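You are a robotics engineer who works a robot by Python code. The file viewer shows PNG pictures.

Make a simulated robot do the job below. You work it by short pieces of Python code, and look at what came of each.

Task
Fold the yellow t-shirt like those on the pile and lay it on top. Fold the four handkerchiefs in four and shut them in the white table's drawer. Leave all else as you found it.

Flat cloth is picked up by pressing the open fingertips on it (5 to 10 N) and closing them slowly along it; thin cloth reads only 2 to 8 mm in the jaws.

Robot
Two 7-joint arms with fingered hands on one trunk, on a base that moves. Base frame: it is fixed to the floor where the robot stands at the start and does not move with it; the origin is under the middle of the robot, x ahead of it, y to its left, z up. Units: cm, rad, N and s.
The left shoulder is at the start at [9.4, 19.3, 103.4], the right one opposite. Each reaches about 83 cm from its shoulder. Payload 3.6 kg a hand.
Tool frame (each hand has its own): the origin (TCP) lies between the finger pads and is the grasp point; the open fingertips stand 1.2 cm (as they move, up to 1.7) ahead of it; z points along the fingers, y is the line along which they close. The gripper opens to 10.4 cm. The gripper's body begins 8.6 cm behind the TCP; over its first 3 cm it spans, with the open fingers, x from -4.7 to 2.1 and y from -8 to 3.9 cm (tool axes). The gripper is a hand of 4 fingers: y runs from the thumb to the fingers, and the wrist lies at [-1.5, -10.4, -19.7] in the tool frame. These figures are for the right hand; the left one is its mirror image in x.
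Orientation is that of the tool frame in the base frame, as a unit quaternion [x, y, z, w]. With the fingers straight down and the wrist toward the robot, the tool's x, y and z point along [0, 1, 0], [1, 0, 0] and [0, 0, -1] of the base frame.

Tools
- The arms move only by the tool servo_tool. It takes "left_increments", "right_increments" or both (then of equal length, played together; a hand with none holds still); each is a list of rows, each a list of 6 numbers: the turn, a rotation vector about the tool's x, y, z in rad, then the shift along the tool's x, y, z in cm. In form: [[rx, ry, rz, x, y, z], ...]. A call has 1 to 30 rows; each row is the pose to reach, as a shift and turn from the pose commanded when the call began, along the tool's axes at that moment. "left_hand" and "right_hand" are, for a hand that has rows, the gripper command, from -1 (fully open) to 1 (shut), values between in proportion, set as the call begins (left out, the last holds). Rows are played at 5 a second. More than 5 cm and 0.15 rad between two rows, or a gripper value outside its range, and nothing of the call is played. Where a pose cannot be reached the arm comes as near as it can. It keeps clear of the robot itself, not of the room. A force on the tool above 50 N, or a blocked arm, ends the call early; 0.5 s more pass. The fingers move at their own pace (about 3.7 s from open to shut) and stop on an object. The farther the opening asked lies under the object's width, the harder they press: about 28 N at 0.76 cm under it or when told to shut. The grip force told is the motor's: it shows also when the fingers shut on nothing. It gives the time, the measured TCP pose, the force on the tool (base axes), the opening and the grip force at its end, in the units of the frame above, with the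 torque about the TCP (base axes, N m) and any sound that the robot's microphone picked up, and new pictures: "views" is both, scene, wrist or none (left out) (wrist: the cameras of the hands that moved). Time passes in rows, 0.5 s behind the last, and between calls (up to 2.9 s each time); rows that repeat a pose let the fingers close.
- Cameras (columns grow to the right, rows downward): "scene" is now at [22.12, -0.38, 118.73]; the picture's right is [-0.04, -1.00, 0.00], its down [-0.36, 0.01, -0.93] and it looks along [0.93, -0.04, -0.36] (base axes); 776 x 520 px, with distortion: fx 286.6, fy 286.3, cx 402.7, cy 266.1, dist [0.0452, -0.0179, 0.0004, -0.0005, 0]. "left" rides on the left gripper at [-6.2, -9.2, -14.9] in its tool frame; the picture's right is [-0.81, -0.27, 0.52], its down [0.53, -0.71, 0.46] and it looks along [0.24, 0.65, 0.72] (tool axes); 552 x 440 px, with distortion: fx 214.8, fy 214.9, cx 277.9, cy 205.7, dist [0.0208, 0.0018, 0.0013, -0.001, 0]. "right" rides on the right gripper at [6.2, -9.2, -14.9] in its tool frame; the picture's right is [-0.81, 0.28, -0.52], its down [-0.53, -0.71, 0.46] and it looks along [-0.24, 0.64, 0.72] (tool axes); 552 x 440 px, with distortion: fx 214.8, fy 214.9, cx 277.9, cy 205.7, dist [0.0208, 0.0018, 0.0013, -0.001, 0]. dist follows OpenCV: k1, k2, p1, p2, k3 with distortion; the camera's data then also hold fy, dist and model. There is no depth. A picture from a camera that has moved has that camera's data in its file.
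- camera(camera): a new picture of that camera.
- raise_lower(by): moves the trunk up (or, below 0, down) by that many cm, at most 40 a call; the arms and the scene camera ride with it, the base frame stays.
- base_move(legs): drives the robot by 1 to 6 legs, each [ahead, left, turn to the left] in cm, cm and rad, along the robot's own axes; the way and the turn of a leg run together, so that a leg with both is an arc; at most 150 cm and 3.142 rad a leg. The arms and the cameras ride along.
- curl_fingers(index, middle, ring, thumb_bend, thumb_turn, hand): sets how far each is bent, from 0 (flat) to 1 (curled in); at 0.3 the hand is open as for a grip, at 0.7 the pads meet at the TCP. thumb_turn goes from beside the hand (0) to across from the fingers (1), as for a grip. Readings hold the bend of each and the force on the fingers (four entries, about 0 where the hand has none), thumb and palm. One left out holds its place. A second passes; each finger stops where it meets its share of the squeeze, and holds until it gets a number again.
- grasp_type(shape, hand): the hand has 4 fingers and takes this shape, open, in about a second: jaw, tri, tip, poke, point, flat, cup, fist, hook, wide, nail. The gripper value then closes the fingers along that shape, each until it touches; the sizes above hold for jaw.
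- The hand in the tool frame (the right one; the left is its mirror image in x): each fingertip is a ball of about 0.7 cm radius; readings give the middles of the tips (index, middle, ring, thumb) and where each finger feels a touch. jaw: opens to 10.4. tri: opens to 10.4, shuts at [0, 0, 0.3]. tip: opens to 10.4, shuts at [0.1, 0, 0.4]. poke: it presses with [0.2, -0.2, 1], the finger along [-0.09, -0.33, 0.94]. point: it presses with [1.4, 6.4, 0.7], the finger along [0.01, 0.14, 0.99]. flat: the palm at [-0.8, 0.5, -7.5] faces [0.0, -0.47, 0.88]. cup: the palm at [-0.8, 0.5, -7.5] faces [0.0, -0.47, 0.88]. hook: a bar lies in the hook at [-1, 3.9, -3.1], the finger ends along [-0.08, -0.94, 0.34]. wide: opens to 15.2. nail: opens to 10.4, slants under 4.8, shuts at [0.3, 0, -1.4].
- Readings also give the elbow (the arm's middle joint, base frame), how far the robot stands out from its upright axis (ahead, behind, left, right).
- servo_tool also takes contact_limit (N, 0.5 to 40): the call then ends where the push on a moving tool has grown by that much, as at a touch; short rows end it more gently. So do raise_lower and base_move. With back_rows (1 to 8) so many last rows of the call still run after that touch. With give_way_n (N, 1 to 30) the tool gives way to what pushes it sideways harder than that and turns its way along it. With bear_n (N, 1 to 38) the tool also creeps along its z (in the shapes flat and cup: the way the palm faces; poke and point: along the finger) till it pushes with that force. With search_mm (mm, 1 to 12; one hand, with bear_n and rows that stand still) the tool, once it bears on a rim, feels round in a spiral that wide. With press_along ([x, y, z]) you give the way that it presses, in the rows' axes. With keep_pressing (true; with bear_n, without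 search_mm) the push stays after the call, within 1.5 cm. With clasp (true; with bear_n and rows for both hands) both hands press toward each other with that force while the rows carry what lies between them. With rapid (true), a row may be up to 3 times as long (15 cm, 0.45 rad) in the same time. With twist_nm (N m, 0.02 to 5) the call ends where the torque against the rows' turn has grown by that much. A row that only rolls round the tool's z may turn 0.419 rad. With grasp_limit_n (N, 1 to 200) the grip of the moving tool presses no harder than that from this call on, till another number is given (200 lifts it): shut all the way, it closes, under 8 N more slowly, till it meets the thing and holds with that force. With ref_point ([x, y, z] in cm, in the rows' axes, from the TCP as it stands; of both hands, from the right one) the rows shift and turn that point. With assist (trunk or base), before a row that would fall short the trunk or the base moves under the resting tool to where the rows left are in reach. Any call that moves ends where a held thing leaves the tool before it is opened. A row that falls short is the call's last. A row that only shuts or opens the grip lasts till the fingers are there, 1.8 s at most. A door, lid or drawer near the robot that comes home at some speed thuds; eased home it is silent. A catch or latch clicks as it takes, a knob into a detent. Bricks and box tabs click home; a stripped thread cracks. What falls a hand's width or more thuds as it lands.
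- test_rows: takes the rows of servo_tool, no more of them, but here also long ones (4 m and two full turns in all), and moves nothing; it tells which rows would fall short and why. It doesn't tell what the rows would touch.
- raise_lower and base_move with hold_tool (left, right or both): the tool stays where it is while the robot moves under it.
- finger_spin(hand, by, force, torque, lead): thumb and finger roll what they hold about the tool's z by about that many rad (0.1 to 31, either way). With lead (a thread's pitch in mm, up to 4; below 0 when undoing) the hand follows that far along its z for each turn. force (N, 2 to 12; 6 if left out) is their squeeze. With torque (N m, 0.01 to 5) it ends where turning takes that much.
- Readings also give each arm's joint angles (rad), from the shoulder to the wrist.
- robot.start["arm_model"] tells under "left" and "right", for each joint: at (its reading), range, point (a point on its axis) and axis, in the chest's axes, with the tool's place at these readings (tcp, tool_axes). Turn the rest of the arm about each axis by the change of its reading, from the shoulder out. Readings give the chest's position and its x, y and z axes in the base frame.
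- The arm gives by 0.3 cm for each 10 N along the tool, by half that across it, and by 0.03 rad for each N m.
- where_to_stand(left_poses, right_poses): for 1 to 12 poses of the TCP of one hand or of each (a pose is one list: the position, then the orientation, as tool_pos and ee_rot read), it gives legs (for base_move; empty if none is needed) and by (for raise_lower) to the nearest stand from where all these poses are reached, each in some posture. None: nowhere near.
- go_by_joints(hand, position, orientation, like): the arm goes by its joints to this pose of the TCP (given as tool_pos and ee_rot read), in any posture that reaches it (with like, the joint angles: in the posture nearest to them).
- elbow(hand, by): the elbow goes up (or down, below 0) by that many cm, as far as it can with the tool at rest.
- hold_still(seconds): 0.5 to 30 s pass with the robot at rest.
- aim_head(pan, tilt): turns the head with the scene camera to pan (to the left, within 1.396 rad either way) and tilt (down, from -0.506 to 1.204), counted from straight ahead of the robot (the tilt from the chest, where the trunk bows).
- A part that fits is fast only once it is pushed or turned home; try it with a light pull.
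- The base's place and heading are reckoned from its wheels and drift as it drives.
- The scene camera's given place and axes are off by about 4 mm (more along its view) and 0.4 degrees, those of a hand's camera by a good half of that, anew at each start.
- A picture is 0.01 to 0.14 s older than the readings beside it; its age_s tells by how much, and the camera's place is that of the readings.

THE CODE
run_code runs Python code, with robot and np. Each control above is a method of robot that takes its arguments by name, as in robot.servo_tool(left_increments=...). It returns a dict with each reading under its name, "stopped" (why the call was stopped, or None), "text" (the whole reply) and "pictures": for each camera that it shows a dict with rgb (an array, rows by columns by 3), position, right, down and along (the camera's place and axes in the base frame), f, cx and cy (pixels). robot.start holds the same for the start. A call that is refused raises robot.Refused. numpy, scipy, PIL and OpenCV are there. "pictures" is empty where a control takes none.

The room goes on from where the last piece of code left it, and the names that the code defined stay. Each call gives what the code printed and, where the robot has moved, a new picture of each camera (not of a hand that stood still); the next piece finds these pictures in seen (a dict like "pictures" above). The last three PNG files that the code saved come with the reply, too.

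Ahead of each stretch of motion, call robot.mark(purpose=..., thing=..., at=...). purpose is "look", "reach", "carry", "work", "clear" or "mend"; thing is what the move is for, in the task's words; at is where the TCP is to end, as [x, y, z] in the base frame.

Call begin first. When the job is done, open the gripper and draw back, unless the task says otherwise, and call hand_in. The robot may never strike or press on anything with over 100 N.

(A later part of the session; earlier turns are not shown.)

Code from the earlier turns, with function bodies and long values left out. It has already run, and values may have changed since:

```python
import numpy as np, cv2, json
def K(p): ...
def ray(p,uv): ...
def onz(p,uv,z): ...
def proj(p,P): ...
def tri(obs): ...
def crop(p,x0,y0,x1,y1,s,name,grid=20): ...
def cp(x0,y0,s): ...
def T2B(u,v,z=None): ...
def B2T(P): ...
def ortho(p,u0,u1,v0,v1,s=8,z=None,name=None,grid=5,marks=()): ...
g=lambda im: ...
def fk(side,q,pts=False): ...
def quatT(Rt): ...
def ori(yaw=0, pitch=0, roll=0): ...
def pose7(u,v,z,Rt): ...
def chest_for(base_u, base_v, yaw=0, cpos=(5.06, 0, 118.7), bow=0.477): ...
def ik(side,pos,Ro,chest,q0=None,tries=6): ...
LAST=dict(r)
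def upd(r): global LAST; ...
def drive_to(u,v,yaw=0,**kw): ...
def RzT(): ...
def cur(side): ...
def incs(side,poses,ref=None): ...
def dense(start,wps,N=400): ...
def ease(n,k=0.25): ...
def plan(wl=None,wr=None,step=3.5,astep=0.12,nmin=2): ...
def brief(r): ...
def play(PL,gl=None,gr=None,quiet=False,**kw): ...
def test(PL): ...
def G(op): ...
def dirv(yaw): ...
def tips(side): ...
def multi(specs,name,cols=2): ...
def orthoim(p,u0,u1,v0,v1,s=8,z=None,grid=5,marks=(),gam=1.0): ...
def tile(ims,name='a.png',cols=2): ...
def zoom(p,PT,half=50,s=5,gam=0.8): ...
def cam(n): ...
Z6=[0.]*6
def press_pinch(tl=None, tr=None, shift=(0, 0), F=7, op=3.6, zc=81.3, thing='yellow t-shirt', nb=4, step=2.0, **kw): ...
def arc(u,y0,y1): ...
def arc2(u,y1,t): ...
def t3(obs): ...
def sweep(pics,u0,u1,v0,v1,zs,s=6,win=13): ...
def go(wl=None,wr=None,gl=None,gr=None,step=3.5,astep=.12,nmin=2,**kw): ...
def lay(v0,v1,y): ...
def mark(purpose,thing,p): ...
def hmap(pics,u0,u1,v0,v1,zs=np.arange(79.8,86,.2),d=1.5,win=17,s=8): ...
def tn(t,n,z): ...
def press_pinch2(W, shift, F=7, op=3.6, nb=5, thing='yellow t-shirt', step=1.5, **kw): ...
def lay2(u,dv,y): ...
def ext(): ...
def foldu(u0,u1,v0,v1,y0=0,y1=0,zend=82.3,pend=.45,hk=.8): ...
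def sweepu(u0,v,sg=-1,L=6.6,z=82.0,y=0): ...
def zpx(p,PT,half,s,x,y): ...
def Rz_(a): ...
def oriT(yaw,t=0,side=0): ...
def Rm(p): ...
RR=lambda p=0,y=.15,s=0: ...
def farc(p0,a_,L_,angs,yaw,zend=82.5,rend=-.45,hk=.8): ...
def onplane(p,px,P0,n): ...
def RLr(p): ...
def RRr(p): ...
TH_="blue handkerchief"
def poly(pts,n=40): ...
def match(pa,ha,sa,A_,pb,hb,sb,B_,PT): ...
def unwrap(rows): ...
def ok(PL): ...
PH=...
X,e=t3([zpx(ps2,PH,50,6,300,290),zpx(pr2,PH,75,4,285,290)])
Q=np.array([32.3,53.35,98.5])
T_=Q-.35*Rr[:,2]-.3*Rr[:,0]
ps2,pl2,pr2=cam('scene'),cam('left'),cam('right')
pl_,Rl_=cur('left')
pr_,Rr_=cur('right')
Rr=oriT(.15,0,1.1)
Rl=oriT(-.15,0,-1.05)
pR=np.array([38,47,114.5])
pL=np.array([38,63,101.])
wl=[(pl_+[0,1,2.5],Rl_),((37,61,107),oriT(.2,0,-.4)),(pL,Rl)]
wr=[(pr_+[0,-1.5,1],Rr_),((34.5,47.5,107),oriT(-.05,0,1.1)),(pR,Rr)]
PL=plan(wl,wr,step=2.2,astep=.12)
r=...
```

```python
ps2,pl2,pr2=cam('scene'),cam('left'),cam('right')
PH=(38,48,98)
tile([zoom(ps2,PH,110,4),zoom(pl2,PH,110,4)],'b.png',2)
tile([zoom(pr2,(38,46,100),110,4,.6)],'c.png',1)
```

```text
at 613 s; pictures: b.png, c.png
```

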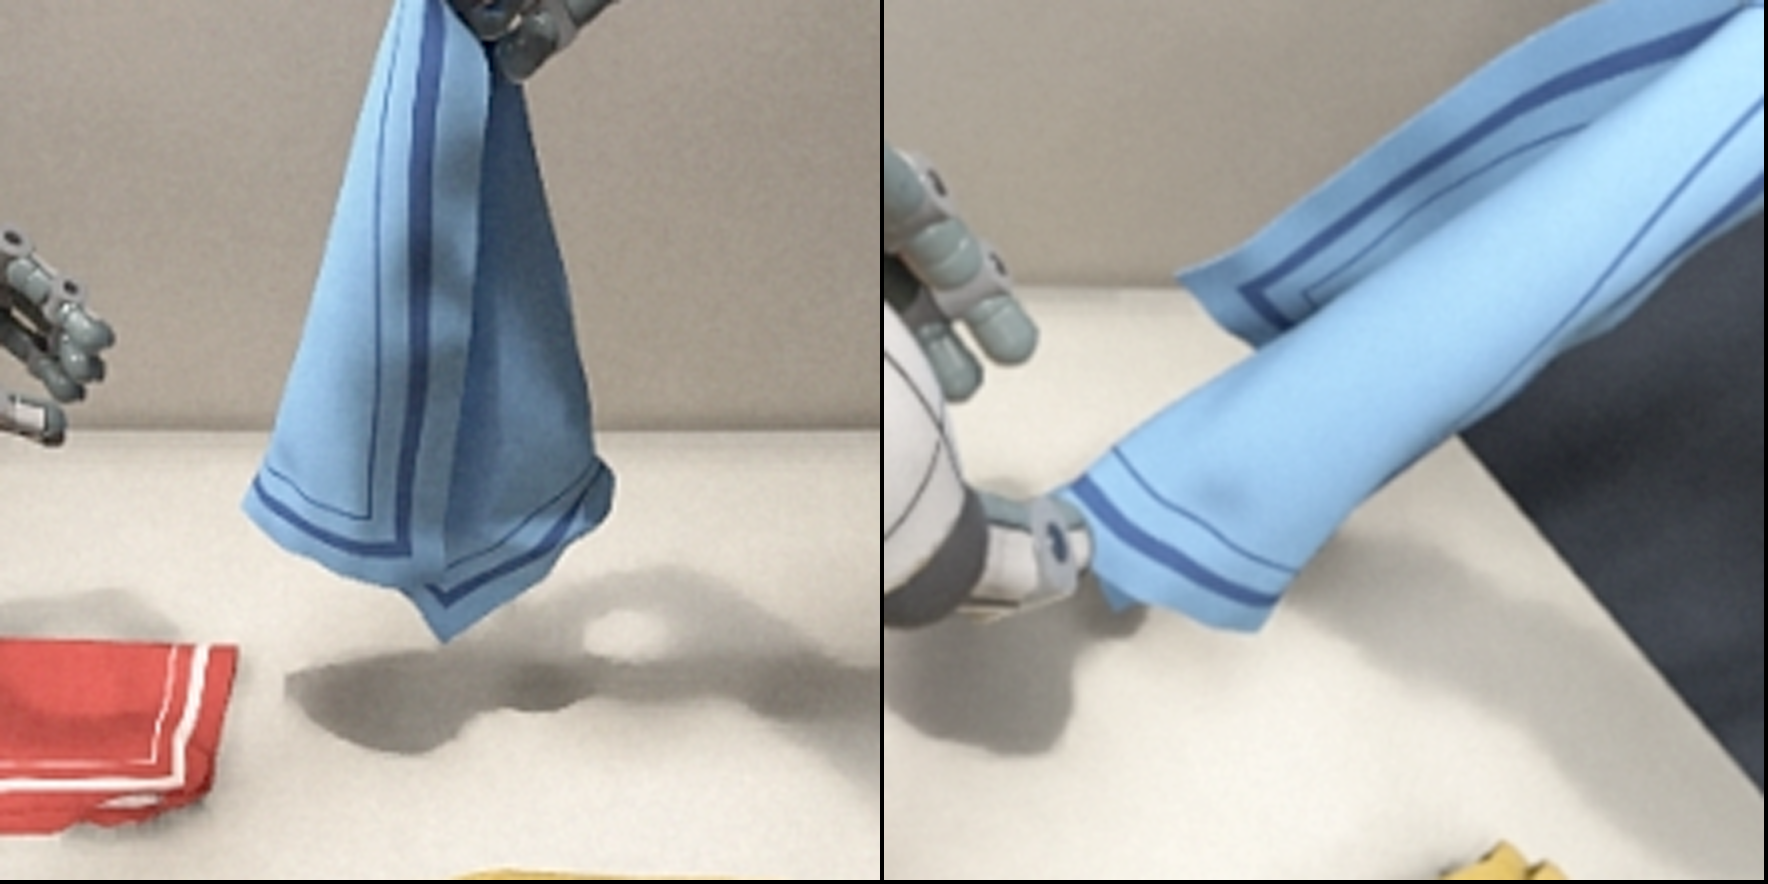

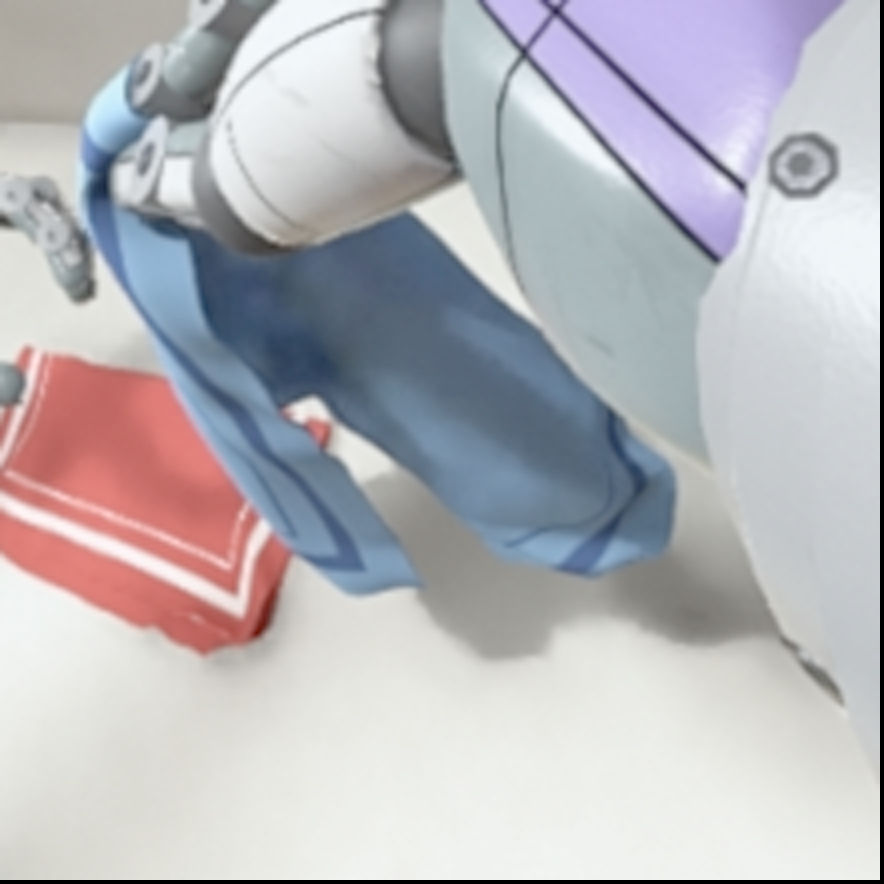

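```python
PT=(38,47.5,113)
tile([zoom(ps2,PT,40,7),zoom(pl2,PT,40,7),zoom(pr2,PT,50,6,.6)],'b.png',3)
print(tips('right').round(1))
for n,p in(('r',pr2),('l',pl2),('s',ps2)):print(n,B2T(p['position']).round(1))
```

```text
[[ 38.3  47.6 115. ]
 [ 37.8  46.7 113.4]
 [ 38.2  45.8 112. ]
 [ 37.5  47.2 114.3]]
r [ 30.5  35.3 126.8]
l [ 30.2  74.1 113.5]
s [ -1.2  46.7 129. ]
at 613 s; pictures: b.png
```

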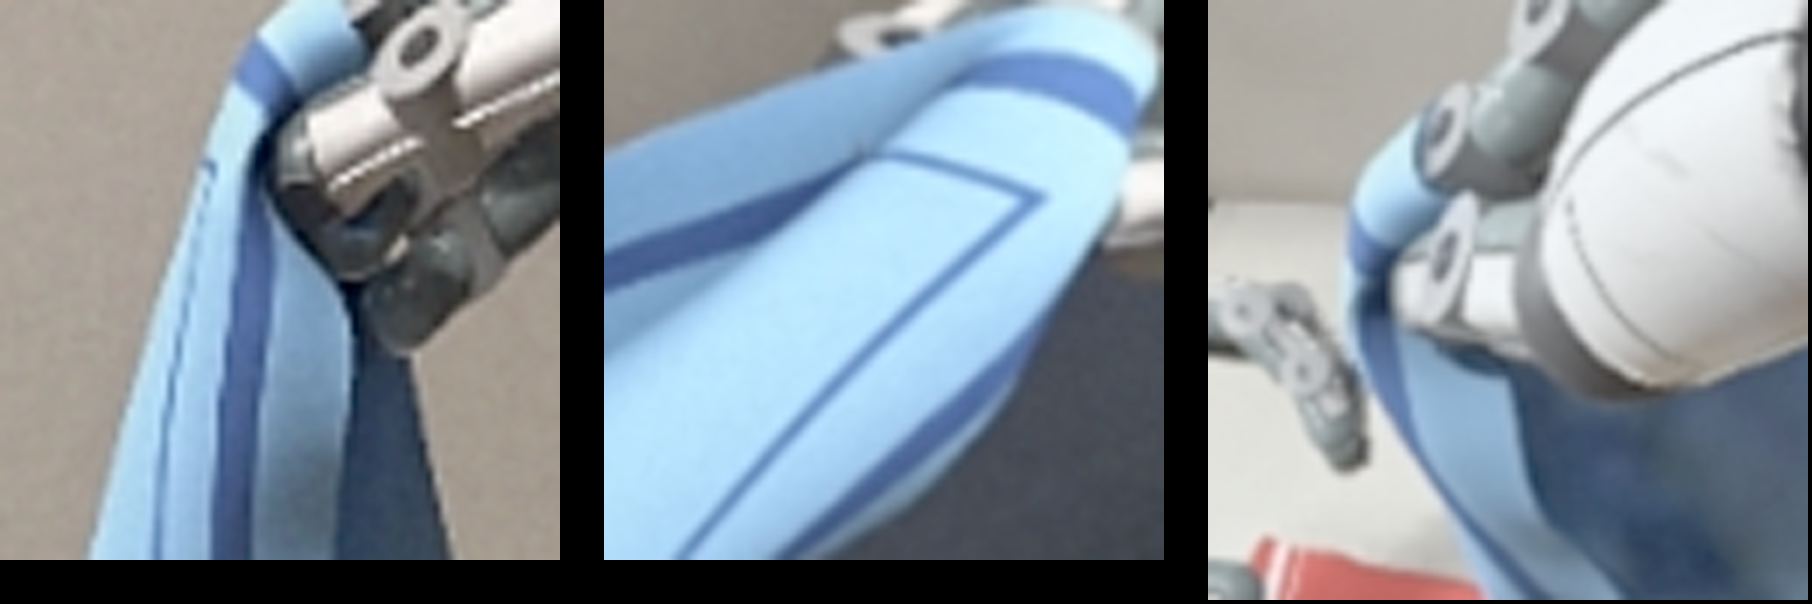

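```python
def rayT(ob):
    p,uv=ob
    Kc=np.array([[p['f'],0,p['cx']],[0,p.get('fy',p['f']),p['cy']],[0,0,1]])
    x=cv2.undistortPoints(np.array([[uv]],float),Kc,np.array(p['dist']))[0,0]
    d=np.array(p['right'])*x[0]+np.array(p['down'])*x[1]+np.array(p['along']);d/=np.linalg.norm(d)
    o=B2T(p['position']);return o,B2T(np.array(p['position'])+d)-o
obF=zpx(pl2,PH,110,4,293,274);o,d=rayT(obF)
for s in range(26,42,2):
    X=o+s*d;print(s,X.round(1),round(np.linalg.norm(X-[38,47.5,114.6]),1))
print('N',t3([zpx(ps2,PH,110,4,443,590),zpx(pr2,(38,46,100),110,4,422,585)]))
print('bottom',t3([zpx(ps2,PH,110,4,445,643),zpx(pl2,PH,110,4,232,610)]))
```

```text
26 [ 42.4  54.7 101.3] 15.8
28 [ 43.4  53.2 100.4] 16.3
30 [44.3 51.7 99.4] 17.0
32 [45.2 50.2 98.5] 17.9
34 [46.2 48.7 97.5] 19.0
36 [47.1 47.2 96.6] 20.2
38 [48.1 45.8 95.7] 21.5
40 [49.  44.3 94.7] 23.0
N (array([35.32, 48.42, 92.38]), [0.36, 0.36])
bottom (array([38.44, 48.2 , 85.21]), [0.05, 0.05])
at 613 s; pictures: none, as the robot has not moved
```

```python
Rr=oriT(.8,0,1.1);Rl=oriT(-.35,0,-1.05)
pR=np.array([34,47.5,114.5]);pL=np.array([45,60.5,100.5])
mark("reach",TH_,pL)
r=go([(pL,Rl)],[(pR,Rr)],step=1.5,astep=.09);print(ext())
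```

```text
t 615.7 stopped: None 
  l [ 44.94  60.49 100.49] yaw -0.35 z [-0.3  -0.81 -0.5 ] F [0.2, -0.9, -1.2] open 3.27 grip 0.0 ff [0.0, 0.0, 0.0, 0.0, 0.0, 0.0] elb [ 13.  85. 112.]
  r [ 33.99  47.5  114.53] yaw 0.80 z [-0.64  0.62 -0.45] F [-0.1, -0.2, -0.6] open 0.0 grip 27.8 ff [0.1, 0.1, 0.0, 0.0, 0.0, 0.0] elb [ 17.  16. 109.]
  > left joints allow a turn about the tool's z of: [0.524, -1.571]
  > right joints allow a turn about the tool's z of: [1.745, -1.222]
  > stops so far: 2, the hardest at 61 N
8.5
at 616 s; pictures: scene, right, left
```

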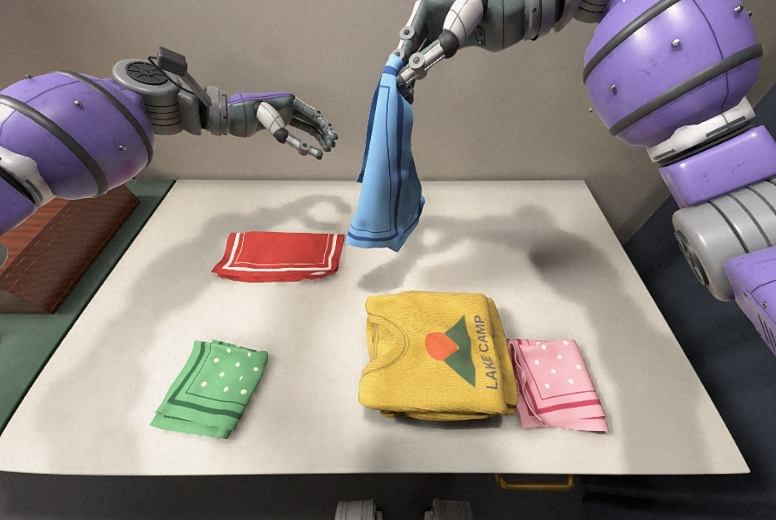

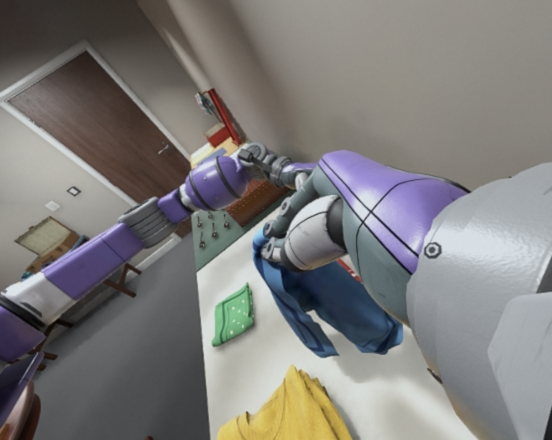

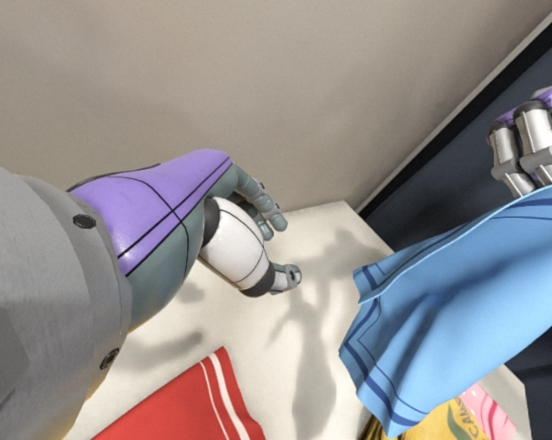

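```python
ps2,pl2,pr2=cam('scene'),cam('left'),cam('right')
PH=(42,51,96)
tile([zoom(ps2,PH,50,6),zoom(pr2,PH,75,4),zoom(pl2,PH,75,4)],'b.png',3)
```

```text
at 617 s; pictures: b.png
```

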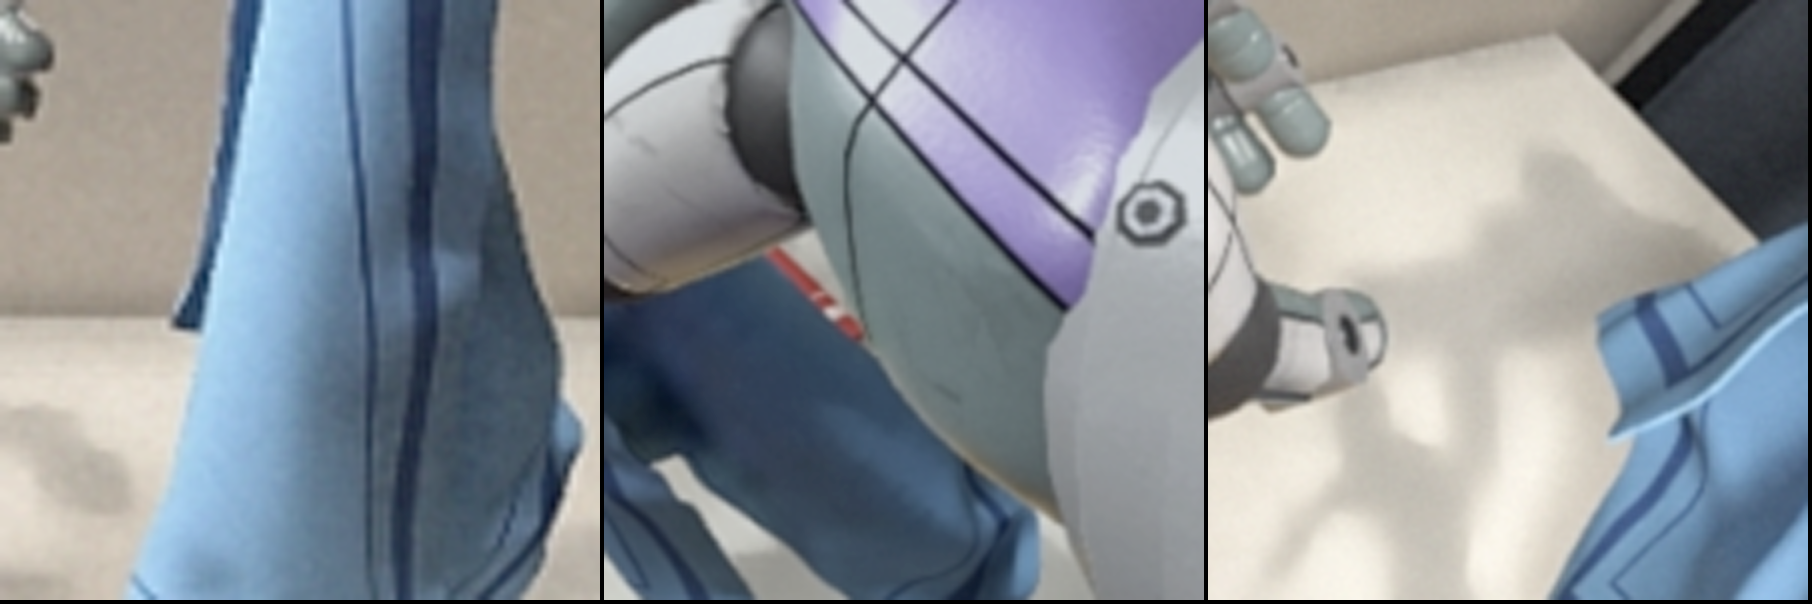

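```python
X,e=t3([zpx(ps2,PH,50,6,171,326),zpx(pl2,PH,75,4,400,439)]);print(X,e,np.linalg.norm(X-[34,47.8,114.6]))
match(ps2,50,6,[(171,326),(192,275),(205,225),(218,130),(235,0)],pl2,75,4,[(400,439),(470,412),(540,355),(600,305)],PH)
# bottom edge: intersect left rays with planes of slowly falling z
for px in [(400,439),(412,405),(398,360),(392,322)]:
    o,d=rayT(zpx(pl2,PH,75,4,*px))
    print(px,[ (o+d*(z-o[2])/d[2]).round(1) for z in (X[2],X[2]-1,X[2]-2)])
tile([zoom(pl2,(40,50,97),100,4)],'b.png',1)
```

```text
[37.93 54.35 98.4 ] [0.05, 0.05] 17.907713918117913
[171 326] [37.9 54.4 98.4] 0.05 [400. 439.]
[192 275] [ 37.6  53.5 100.3] 0.0 [479. 405.]
[205 225] [ 37.7  53.  101.7] 0.01 [531. 362.]
[218 130] [ 38.   52.6 103.9] 0.25 [600. 305.]
[235   0] [ 38.7  52.6 105.3] 1.68 [600. 305.]
(400, 439) [array([38. , 54.3, 98.4]), array([37.8, 53. , 97.4]), array([37.7, 51.8, 96.4])]
(412, 405) [array([38.3, 53.1, 98.4]), array([38.2, 51.7, 97.4]), array([38.1, 50.4, 96.4])]
(398, 360) [array([39.3, 52.3, 98.4]), array([39.2, 50.9, 97.4]), array([39.2, 49.5, 96.4])]
(392, 322) [array([40.1, 51.4, 98.4]), array([40.1, 49.9, 97.4]), array([40.1, 48.5, 96.4])]
at 617 s; pictures: b.png
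```

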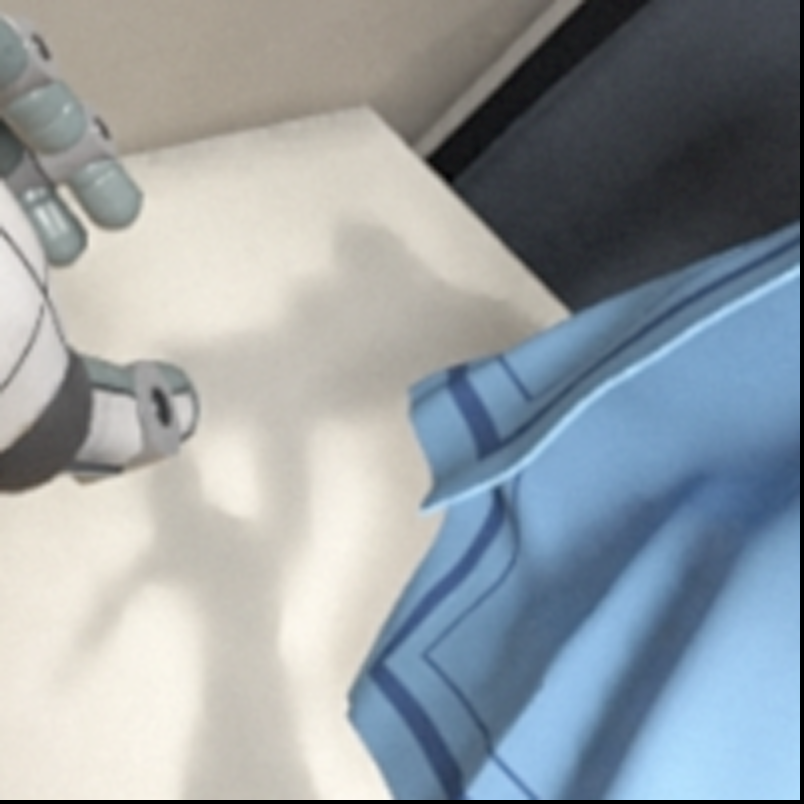

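```python
Rl=oriT(.1,0,-1.05);Q=np.array([38.3,52.1,99.4])
T_=Q-.35*Rl[:,2]+.3*Rl[:,0]
mark("reach",TH_,T_)
r=go([(np.array([39.3,58.6,100.6]),oriT(-.03,0,-1.05)),(np.array([38.1,55.6,100.0]),Rl),(T_,Rl)],None,step=1.5)
pl3=cam('left')
r=upd(robot.servo_tool(left_increments=[Z6]*1,left_hand=1));brief(r)
ps2,pl2,pr2=cam('scene'),cam('left'),cam('right')
PH=(38,52,99)
tile([zoom(ps2,PH,50,6),zoom(pl3,PH,60,5),zoom(pl2,PH,60,5)],'b.png',3)
```

```text
t 620.9 stopped: None 
  l [38.31 52.55 99.22] yaw 0.10 z [ 0.08 -0.86 -0.5 ] F [0.3, -0.6, -1.2] open 3.27 grip 0.1 ff [0.0, 0.0, 0.1, 0.0, 0.0, 0.0] elb [ 11.  87. 125.]
  r [ 34.01  47.5  114.51] yaw 0.80 z [-0.64  0.62 -0.45] F [-0.3, -0.6, -0.4] open 0.0 grip 27.8 ff [0.1, 0.0, 0.0, 0.0, 0.0, 0.1] elb [ 17.  16. 109.]
  > left joints allow a turn about the tool's z of: [0.349, -0.175]
  > stops so far: 2, the hardest at 61 N
t 623.3 stopped: None 
  l [38.29 52.56 99.25] yaw 0.10 z [ 0.08 -0.86 -0.5 ] F [0.2, -0.8, -1.2] open 0.0 grip 28.0 ff [0.0, 0.1, 0.0, 0.0, 0.1, 0.0] elb [ 11.  87. 125.]
  r [ 33.99  47.5  114.54] yaw 0.80 z [-0.64  0.62 -0.45] F [-0.3, -0.6, -0.6] open 0.0 grip 27.6 ff [0.0, 0.0, 0.1, 0.0, 0.0, 0.0] elb [ 17.  16. 109.]
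  > left joints allow a turn about the tool's z of: [0.349, -0.175]
  > stops so far: 2, the hardest at 61 N
at 624 s; pictures: scene, left, b.png
```

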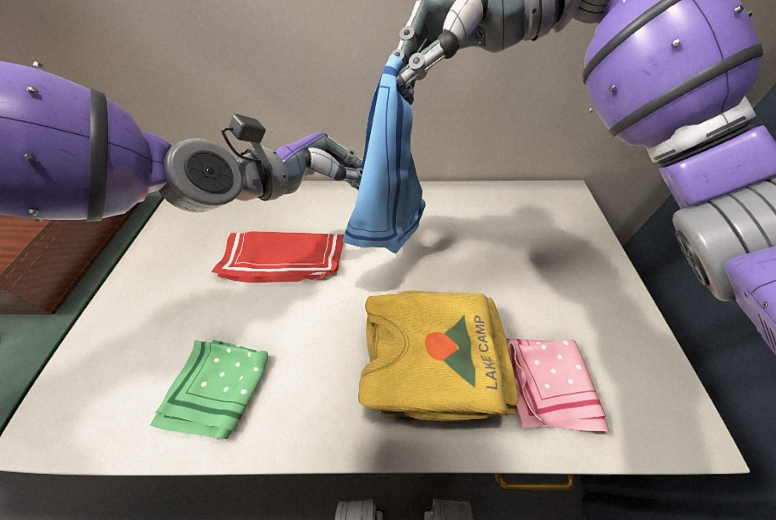

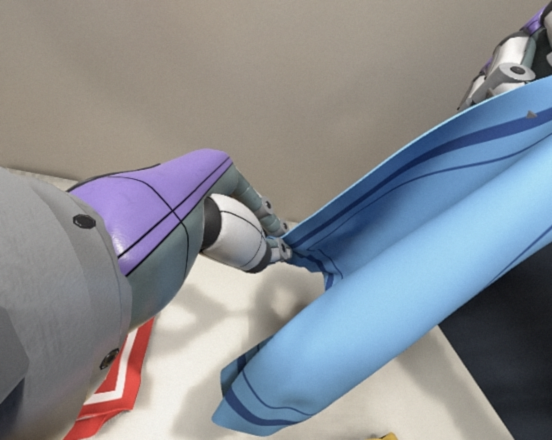

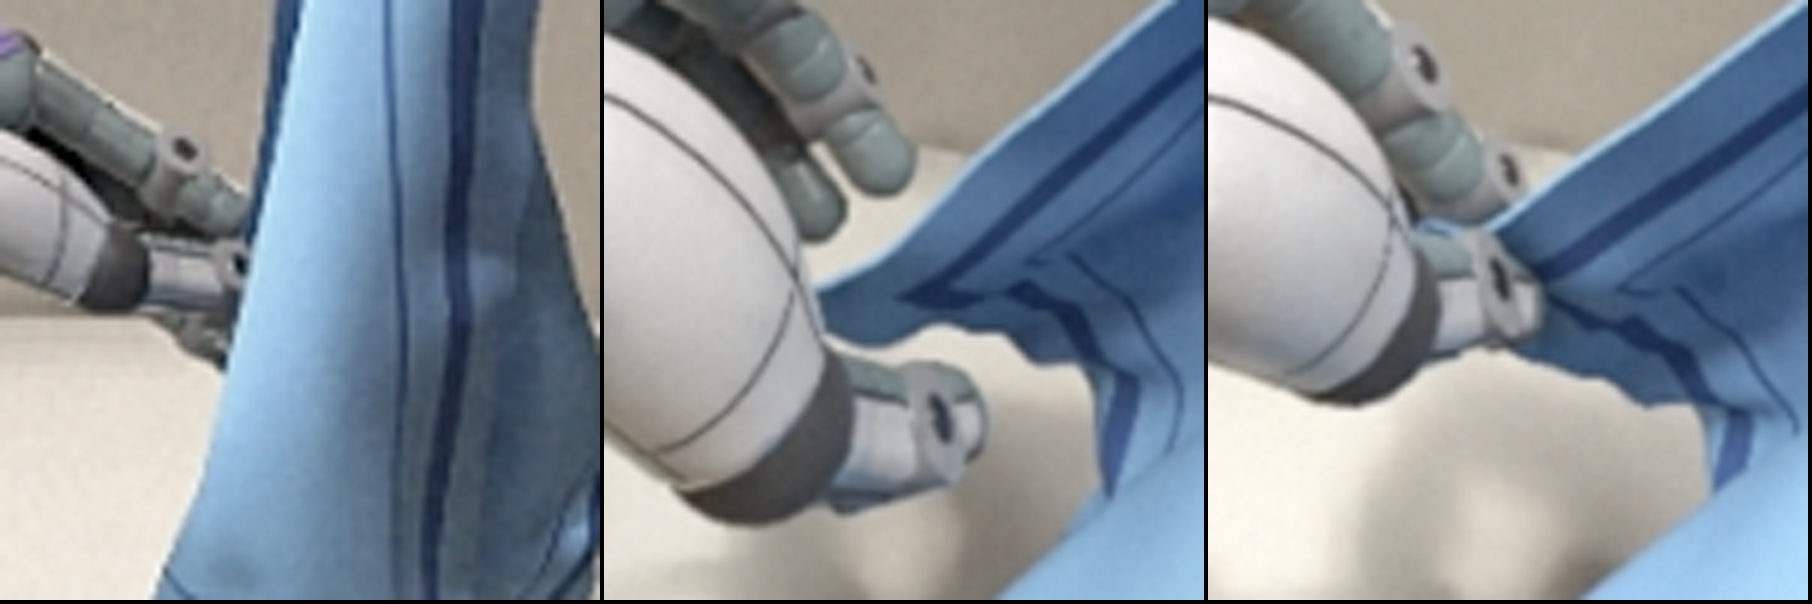

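```python
mark("work",TH_,(31,34.5,107))
wl=[((36,54,103),oriT(.05,.1,-.8)),((31,52.7,107),oriT(0,.3,-.3))]
wr=[((33,42,111),oriT(.45,.1,.75)),((31,34.3,107),oriT(0,.3,.3))]
r=go(wl,wr,step=1.6,astep=.08,contact_limit=None) if False else go(wl,wr,step=1.6,astep=.08)
print(ext())
```

```text
TEST FAIL 20 rows: left hand would fall short: row 6, 7, 8, 9, 10, 11, 12, 13, 14, 15, 16, 17, 18, 19, 20 (row 6: joint 3, 5 at its end (1 is at the shoulder); short by 0.5 cm and 0.035 rad; another posture of the arm reaches the last pose; with assist the robot looks for a place from which the rows are in reach)
Traceback (most recent call last):
  File "code207", line 5, in <module>
    r=go(wl,wr,step=1.6,astep=.08,contact_limit=None) if False else go(wl,wr,step=1.6,astep=.08)
                                                                    ~~^^^^^^^^^^^^^^^^^^^^^^^^^^
  File "code41", line 10, in go
    if not ok(PL): raise RuntimeError('not in reach')
                   ^^^^^^^^^^^^^^^^^^^^^^^^^^^^^^^^^^
RuntimeError: not in reach
at 624 s; pictures: scene
```

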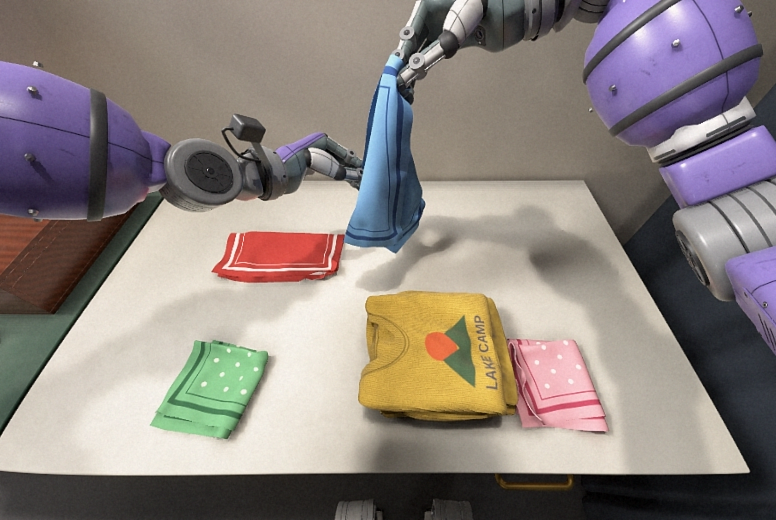

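```python
print(LAST['left_joint angles'],LAST['right_joint angles'])
for s in('left','right'):
    m=robot.start['arm_model'][s];print(s,[j['range'] for j in m['joints']] if isinstance(m,dict) and 'joints' in m else m.keys() if isinstance(m,dict) else m)
def tst(wl=None,wr=None,**k): return ok(plan(wl,wr,**k))
for nm,wl in {'a':[((36,54,102),oriT(-.2,0,-.85)),((33,53.5,105),oriT(-.2,.1,-.5)),((31,52.7,107),oriT(0,.3,-.3))],
 'b':[((36,54,102),oriT(-.1,0,-.75)),((33,53.5,105),oriT(-.1,0,-.4)),((31,52.7,107),oriT(0,.2,-.2))],
 'c':[((36,54,103),oriT(-.3,0,-.9)),((31,52.7,107),oriT(-.3,.3,-.5))],
 'd':[((36,54,102),oriT(0,-.1,-.7)),((31,52.7,107),oriT(0,0,-.3))]}.items():
    print(nm,tst(wl,None,step=1.6,astep=.08))
```

```text
[2.436, 0.796, -2.47, 1.944, 2.395, 0.321, 0.602] [1.625, 0.431, -0.66, 1.333, 1.965, -1.414, 0.375]
left dict_keys(['at', 'range', 'point', 'axis', 'slides', 'tcp', 'tool_axes'])
right dict_keys(['at', 'range', 'point', 'axis', 'slides', 'tcp', 'tool_axes'])
a True
TEST FAIL 17 rows: left hand would fall short: row 7, 8, 9, 10, 11, 12, 13, 14, 15, 16, 17 (row 7: joint 3, 5 at its end (1 is at the shoulder); short by 1.0 cm and 0.087 rad; another posture of the arm reaches the last pose; with assist the robot looks for a place from which the rows are in reach)
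b False
c True
TEST FAIL 15 rows: left hand would fall short: row 5, 6, 7, 8, 9, 10, 11, 12, 13, 14, 15 (row 5: joint 3, 5 at its end (1 is at the shoulder); short by 0.4 cm and 0.035 rad; another posture of the arm reaches the last pose; with assist the robot looks for a place from which the rows are in reach)
d False
at 624 s; pictures: scene
```

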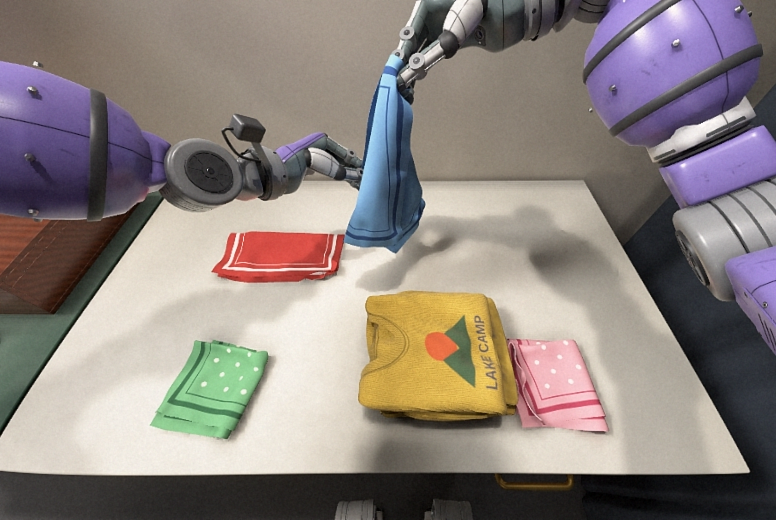

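```python
wl=[((36,54,102),oriT(-.2,0,-.85)),((33,53.5,105),oriT(-.2,.1,-.5)),((31,52.7,107),oriT(0,.3,-.3))]
wr=[((33.5,44,112.5),oriT(.55,.05,.9)),((32,38.5,109.5),oriT(.25,.2,.55)),((31,34.3,107),oriT(0,.3,.3))]
ext_l=[((37,53,101),oriT(0,.3,-.3)),((50,53,93),oriT(0,.2,-.3)),((44,53,91),oriT(0,.3,-.3)),((37,53,82.7),oriT(0,.4,-.3))]
print(tst(wl+ext_l,None,step=2.5))
PL=plan(wl,wr,step=1.6,astep=.08)
print(np.round([np.linalg.norm(a[0]-b[0]) for a,b in zip(PL['left'],PL['right'])],1))
if ok(PL):
    mark("work",TH_,(31,34.3,107))
    r=play(PL);print(ext(),r['left_joint angles'])
```

```text
True
[16.5 16.3 16.  15.7 15.4 15.2 15.1 14.9 14.9 14.9 14.9 15.1 15.4 15.7 16.2 16.7 17.1 17.6 17.9 18.2 18.4]
t 628.7 stopped: None 
  l [ 31.02  52.65 106.96] yaw 0.10 z [ 0.3  -0.28 -0.91] F [0.3, -0.8, -0.9] open 0.0 grip 27.7 ff [0.1, 0.1, 0.1, 0.0, 0.1, 0.1] elb [ 10.  86. 130.]
  r [ 31.06  34.26 107.03] yaw -0.08 z [ 0.29  0.28 -0.91] F [-0.1, -0.6, -0.6] open 0.0 grip 27.8 ff [0.0, 0.0, 0.0, 0.1, 0.0, 0.1] elb [  7.   3. 110.]
  > left joints allow a turn about the tool's z of: [1.047, -1.396]
  > right joints allow a turn about the tool's z of: [1.571, -4.189]
  > stops so far: 2, the hardest at 61 N
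-4.5 [2.627, 0.764, -2.061, 2.405, 0.752, -1.155, 2.077]
at 629 s; pictures: scene, right, left
```

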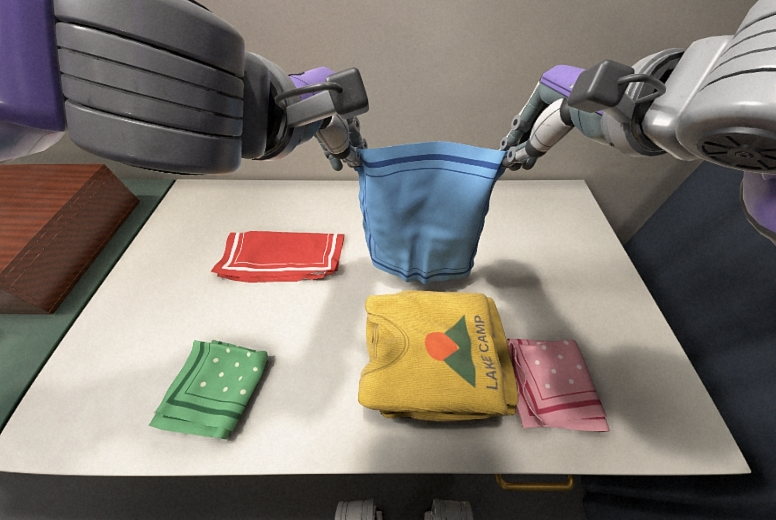

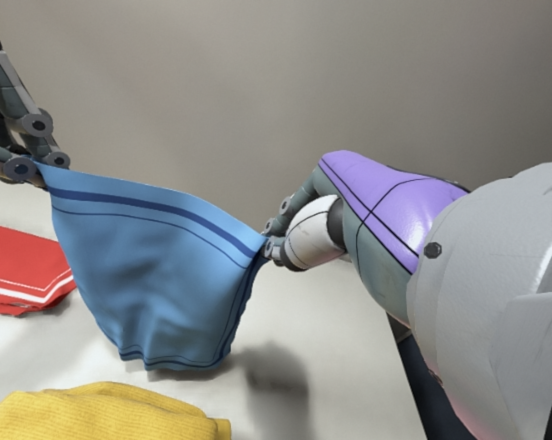

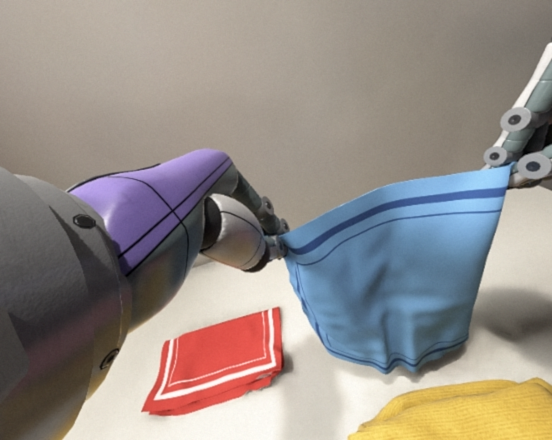

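```python
ps2,pl2,pr2=cam('scene'),cam('left'),cam('right')
PH=(31,43.5,94)
tile([zoom(ps2,PH,100,3),zoom(pr2,PH,150,2),zoom(pl2,PH,150,2)],'b.png',3)
PB=(31,43.5,86)
tile([zoom(ps2,PB,75,4),zoom(pr2,PB,100,3),zoom(pl2,PB,100,3)],'c.png',3)
```

```text
at 632 s; pictures: b.png, c.png
```

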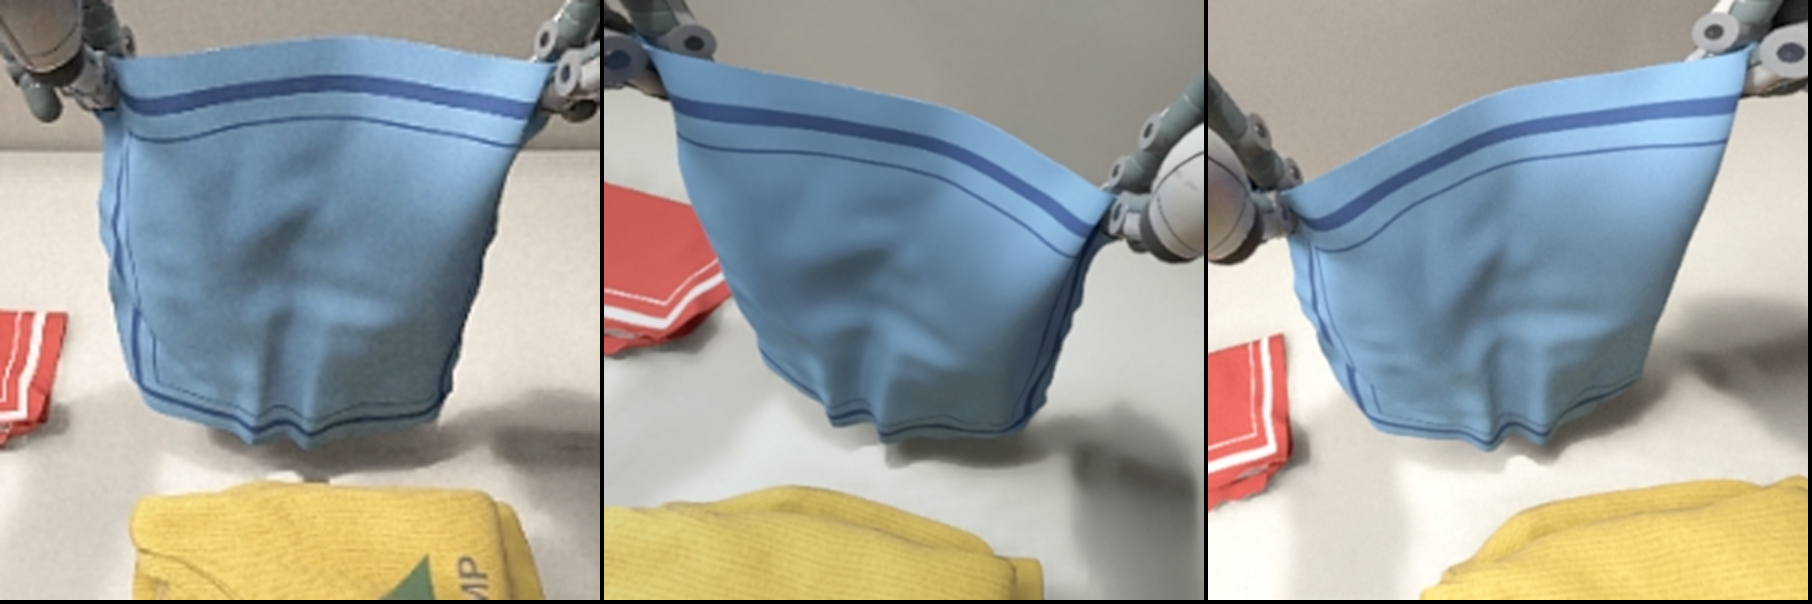

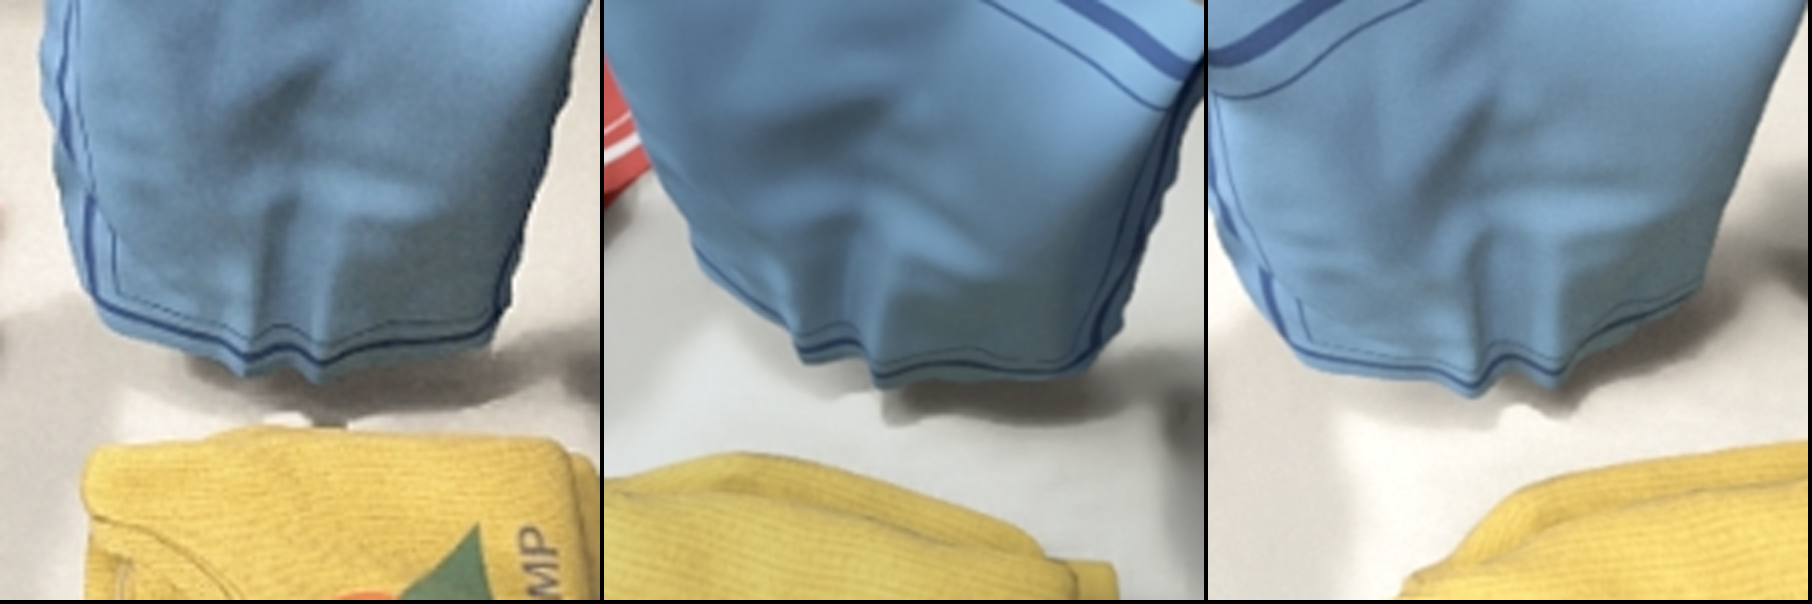

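```python
vc=43.5
def both(L):  # L: (u,z,half spacing,pitch,side)
    return [((u,vc+h,z),oriT(0,t,-s)) for u,z,h,t,s in L],[((u,vc-h,z),oriT(0,t,s)) for u,z,h,t,s in L]
wl,wr=both([(30.5,105,9.8,.1,.25),(32.5,102,9.9,0,.25),(38,97.5,9.9,0,.25),(47.5,93,9.9,0.05,.25)])
PL=plan(wl,wr,step=1.5,astep=.07)
if ok(PL):
    mark("work",TH_,wr[-1][0])
    r=play(PL);print(ext())
    ps2,pl2,pr2=cam('scene'),cam('left'),cam('right')
    PB=(40,43.5,83)
    tile([zoom(ps2,PB,75,4),zoom(pr2,PB,150,2),zoom(pl2,PB,150,2)],'c.png',3)
    tile([orthoim(p,25,52,26,61,16) for p in(ps2,pr2,pl2)],'b.png',3)
```

```text
t 636.7 stopped: None 
  l [47.5  53.38 93.04] yaw 0.01 z [ 0.05 -0.25 -0.97] F [0.2, -0.7, -1.0] open 0.0 grip 27.4 ff [0.0, 0.1, 0.0, 0.0, 0.1, 0.1] elb [ 18.  79. 122.]
  r [47.47 33.57 92.94] yaw -0.01 z [ 0.05  0.25 -0.97] F [-0.5, -0.5, -0.7] open 0.0 grip 27.9 ff [0.0, 0.0, 0.0, 0.0, 0.0, 0.0] elb [ 13.  11. 106.]
  > left joints allow a turn about the tool's z of: [0.349, -1.571]
  > right joints allow a turn about the tool's z of: [1.745, -1.571]
  > stops so far: 2, the hardest at 61 N
2.5
at 637 s; pictures: scene, right, left, c.png, b.png
```

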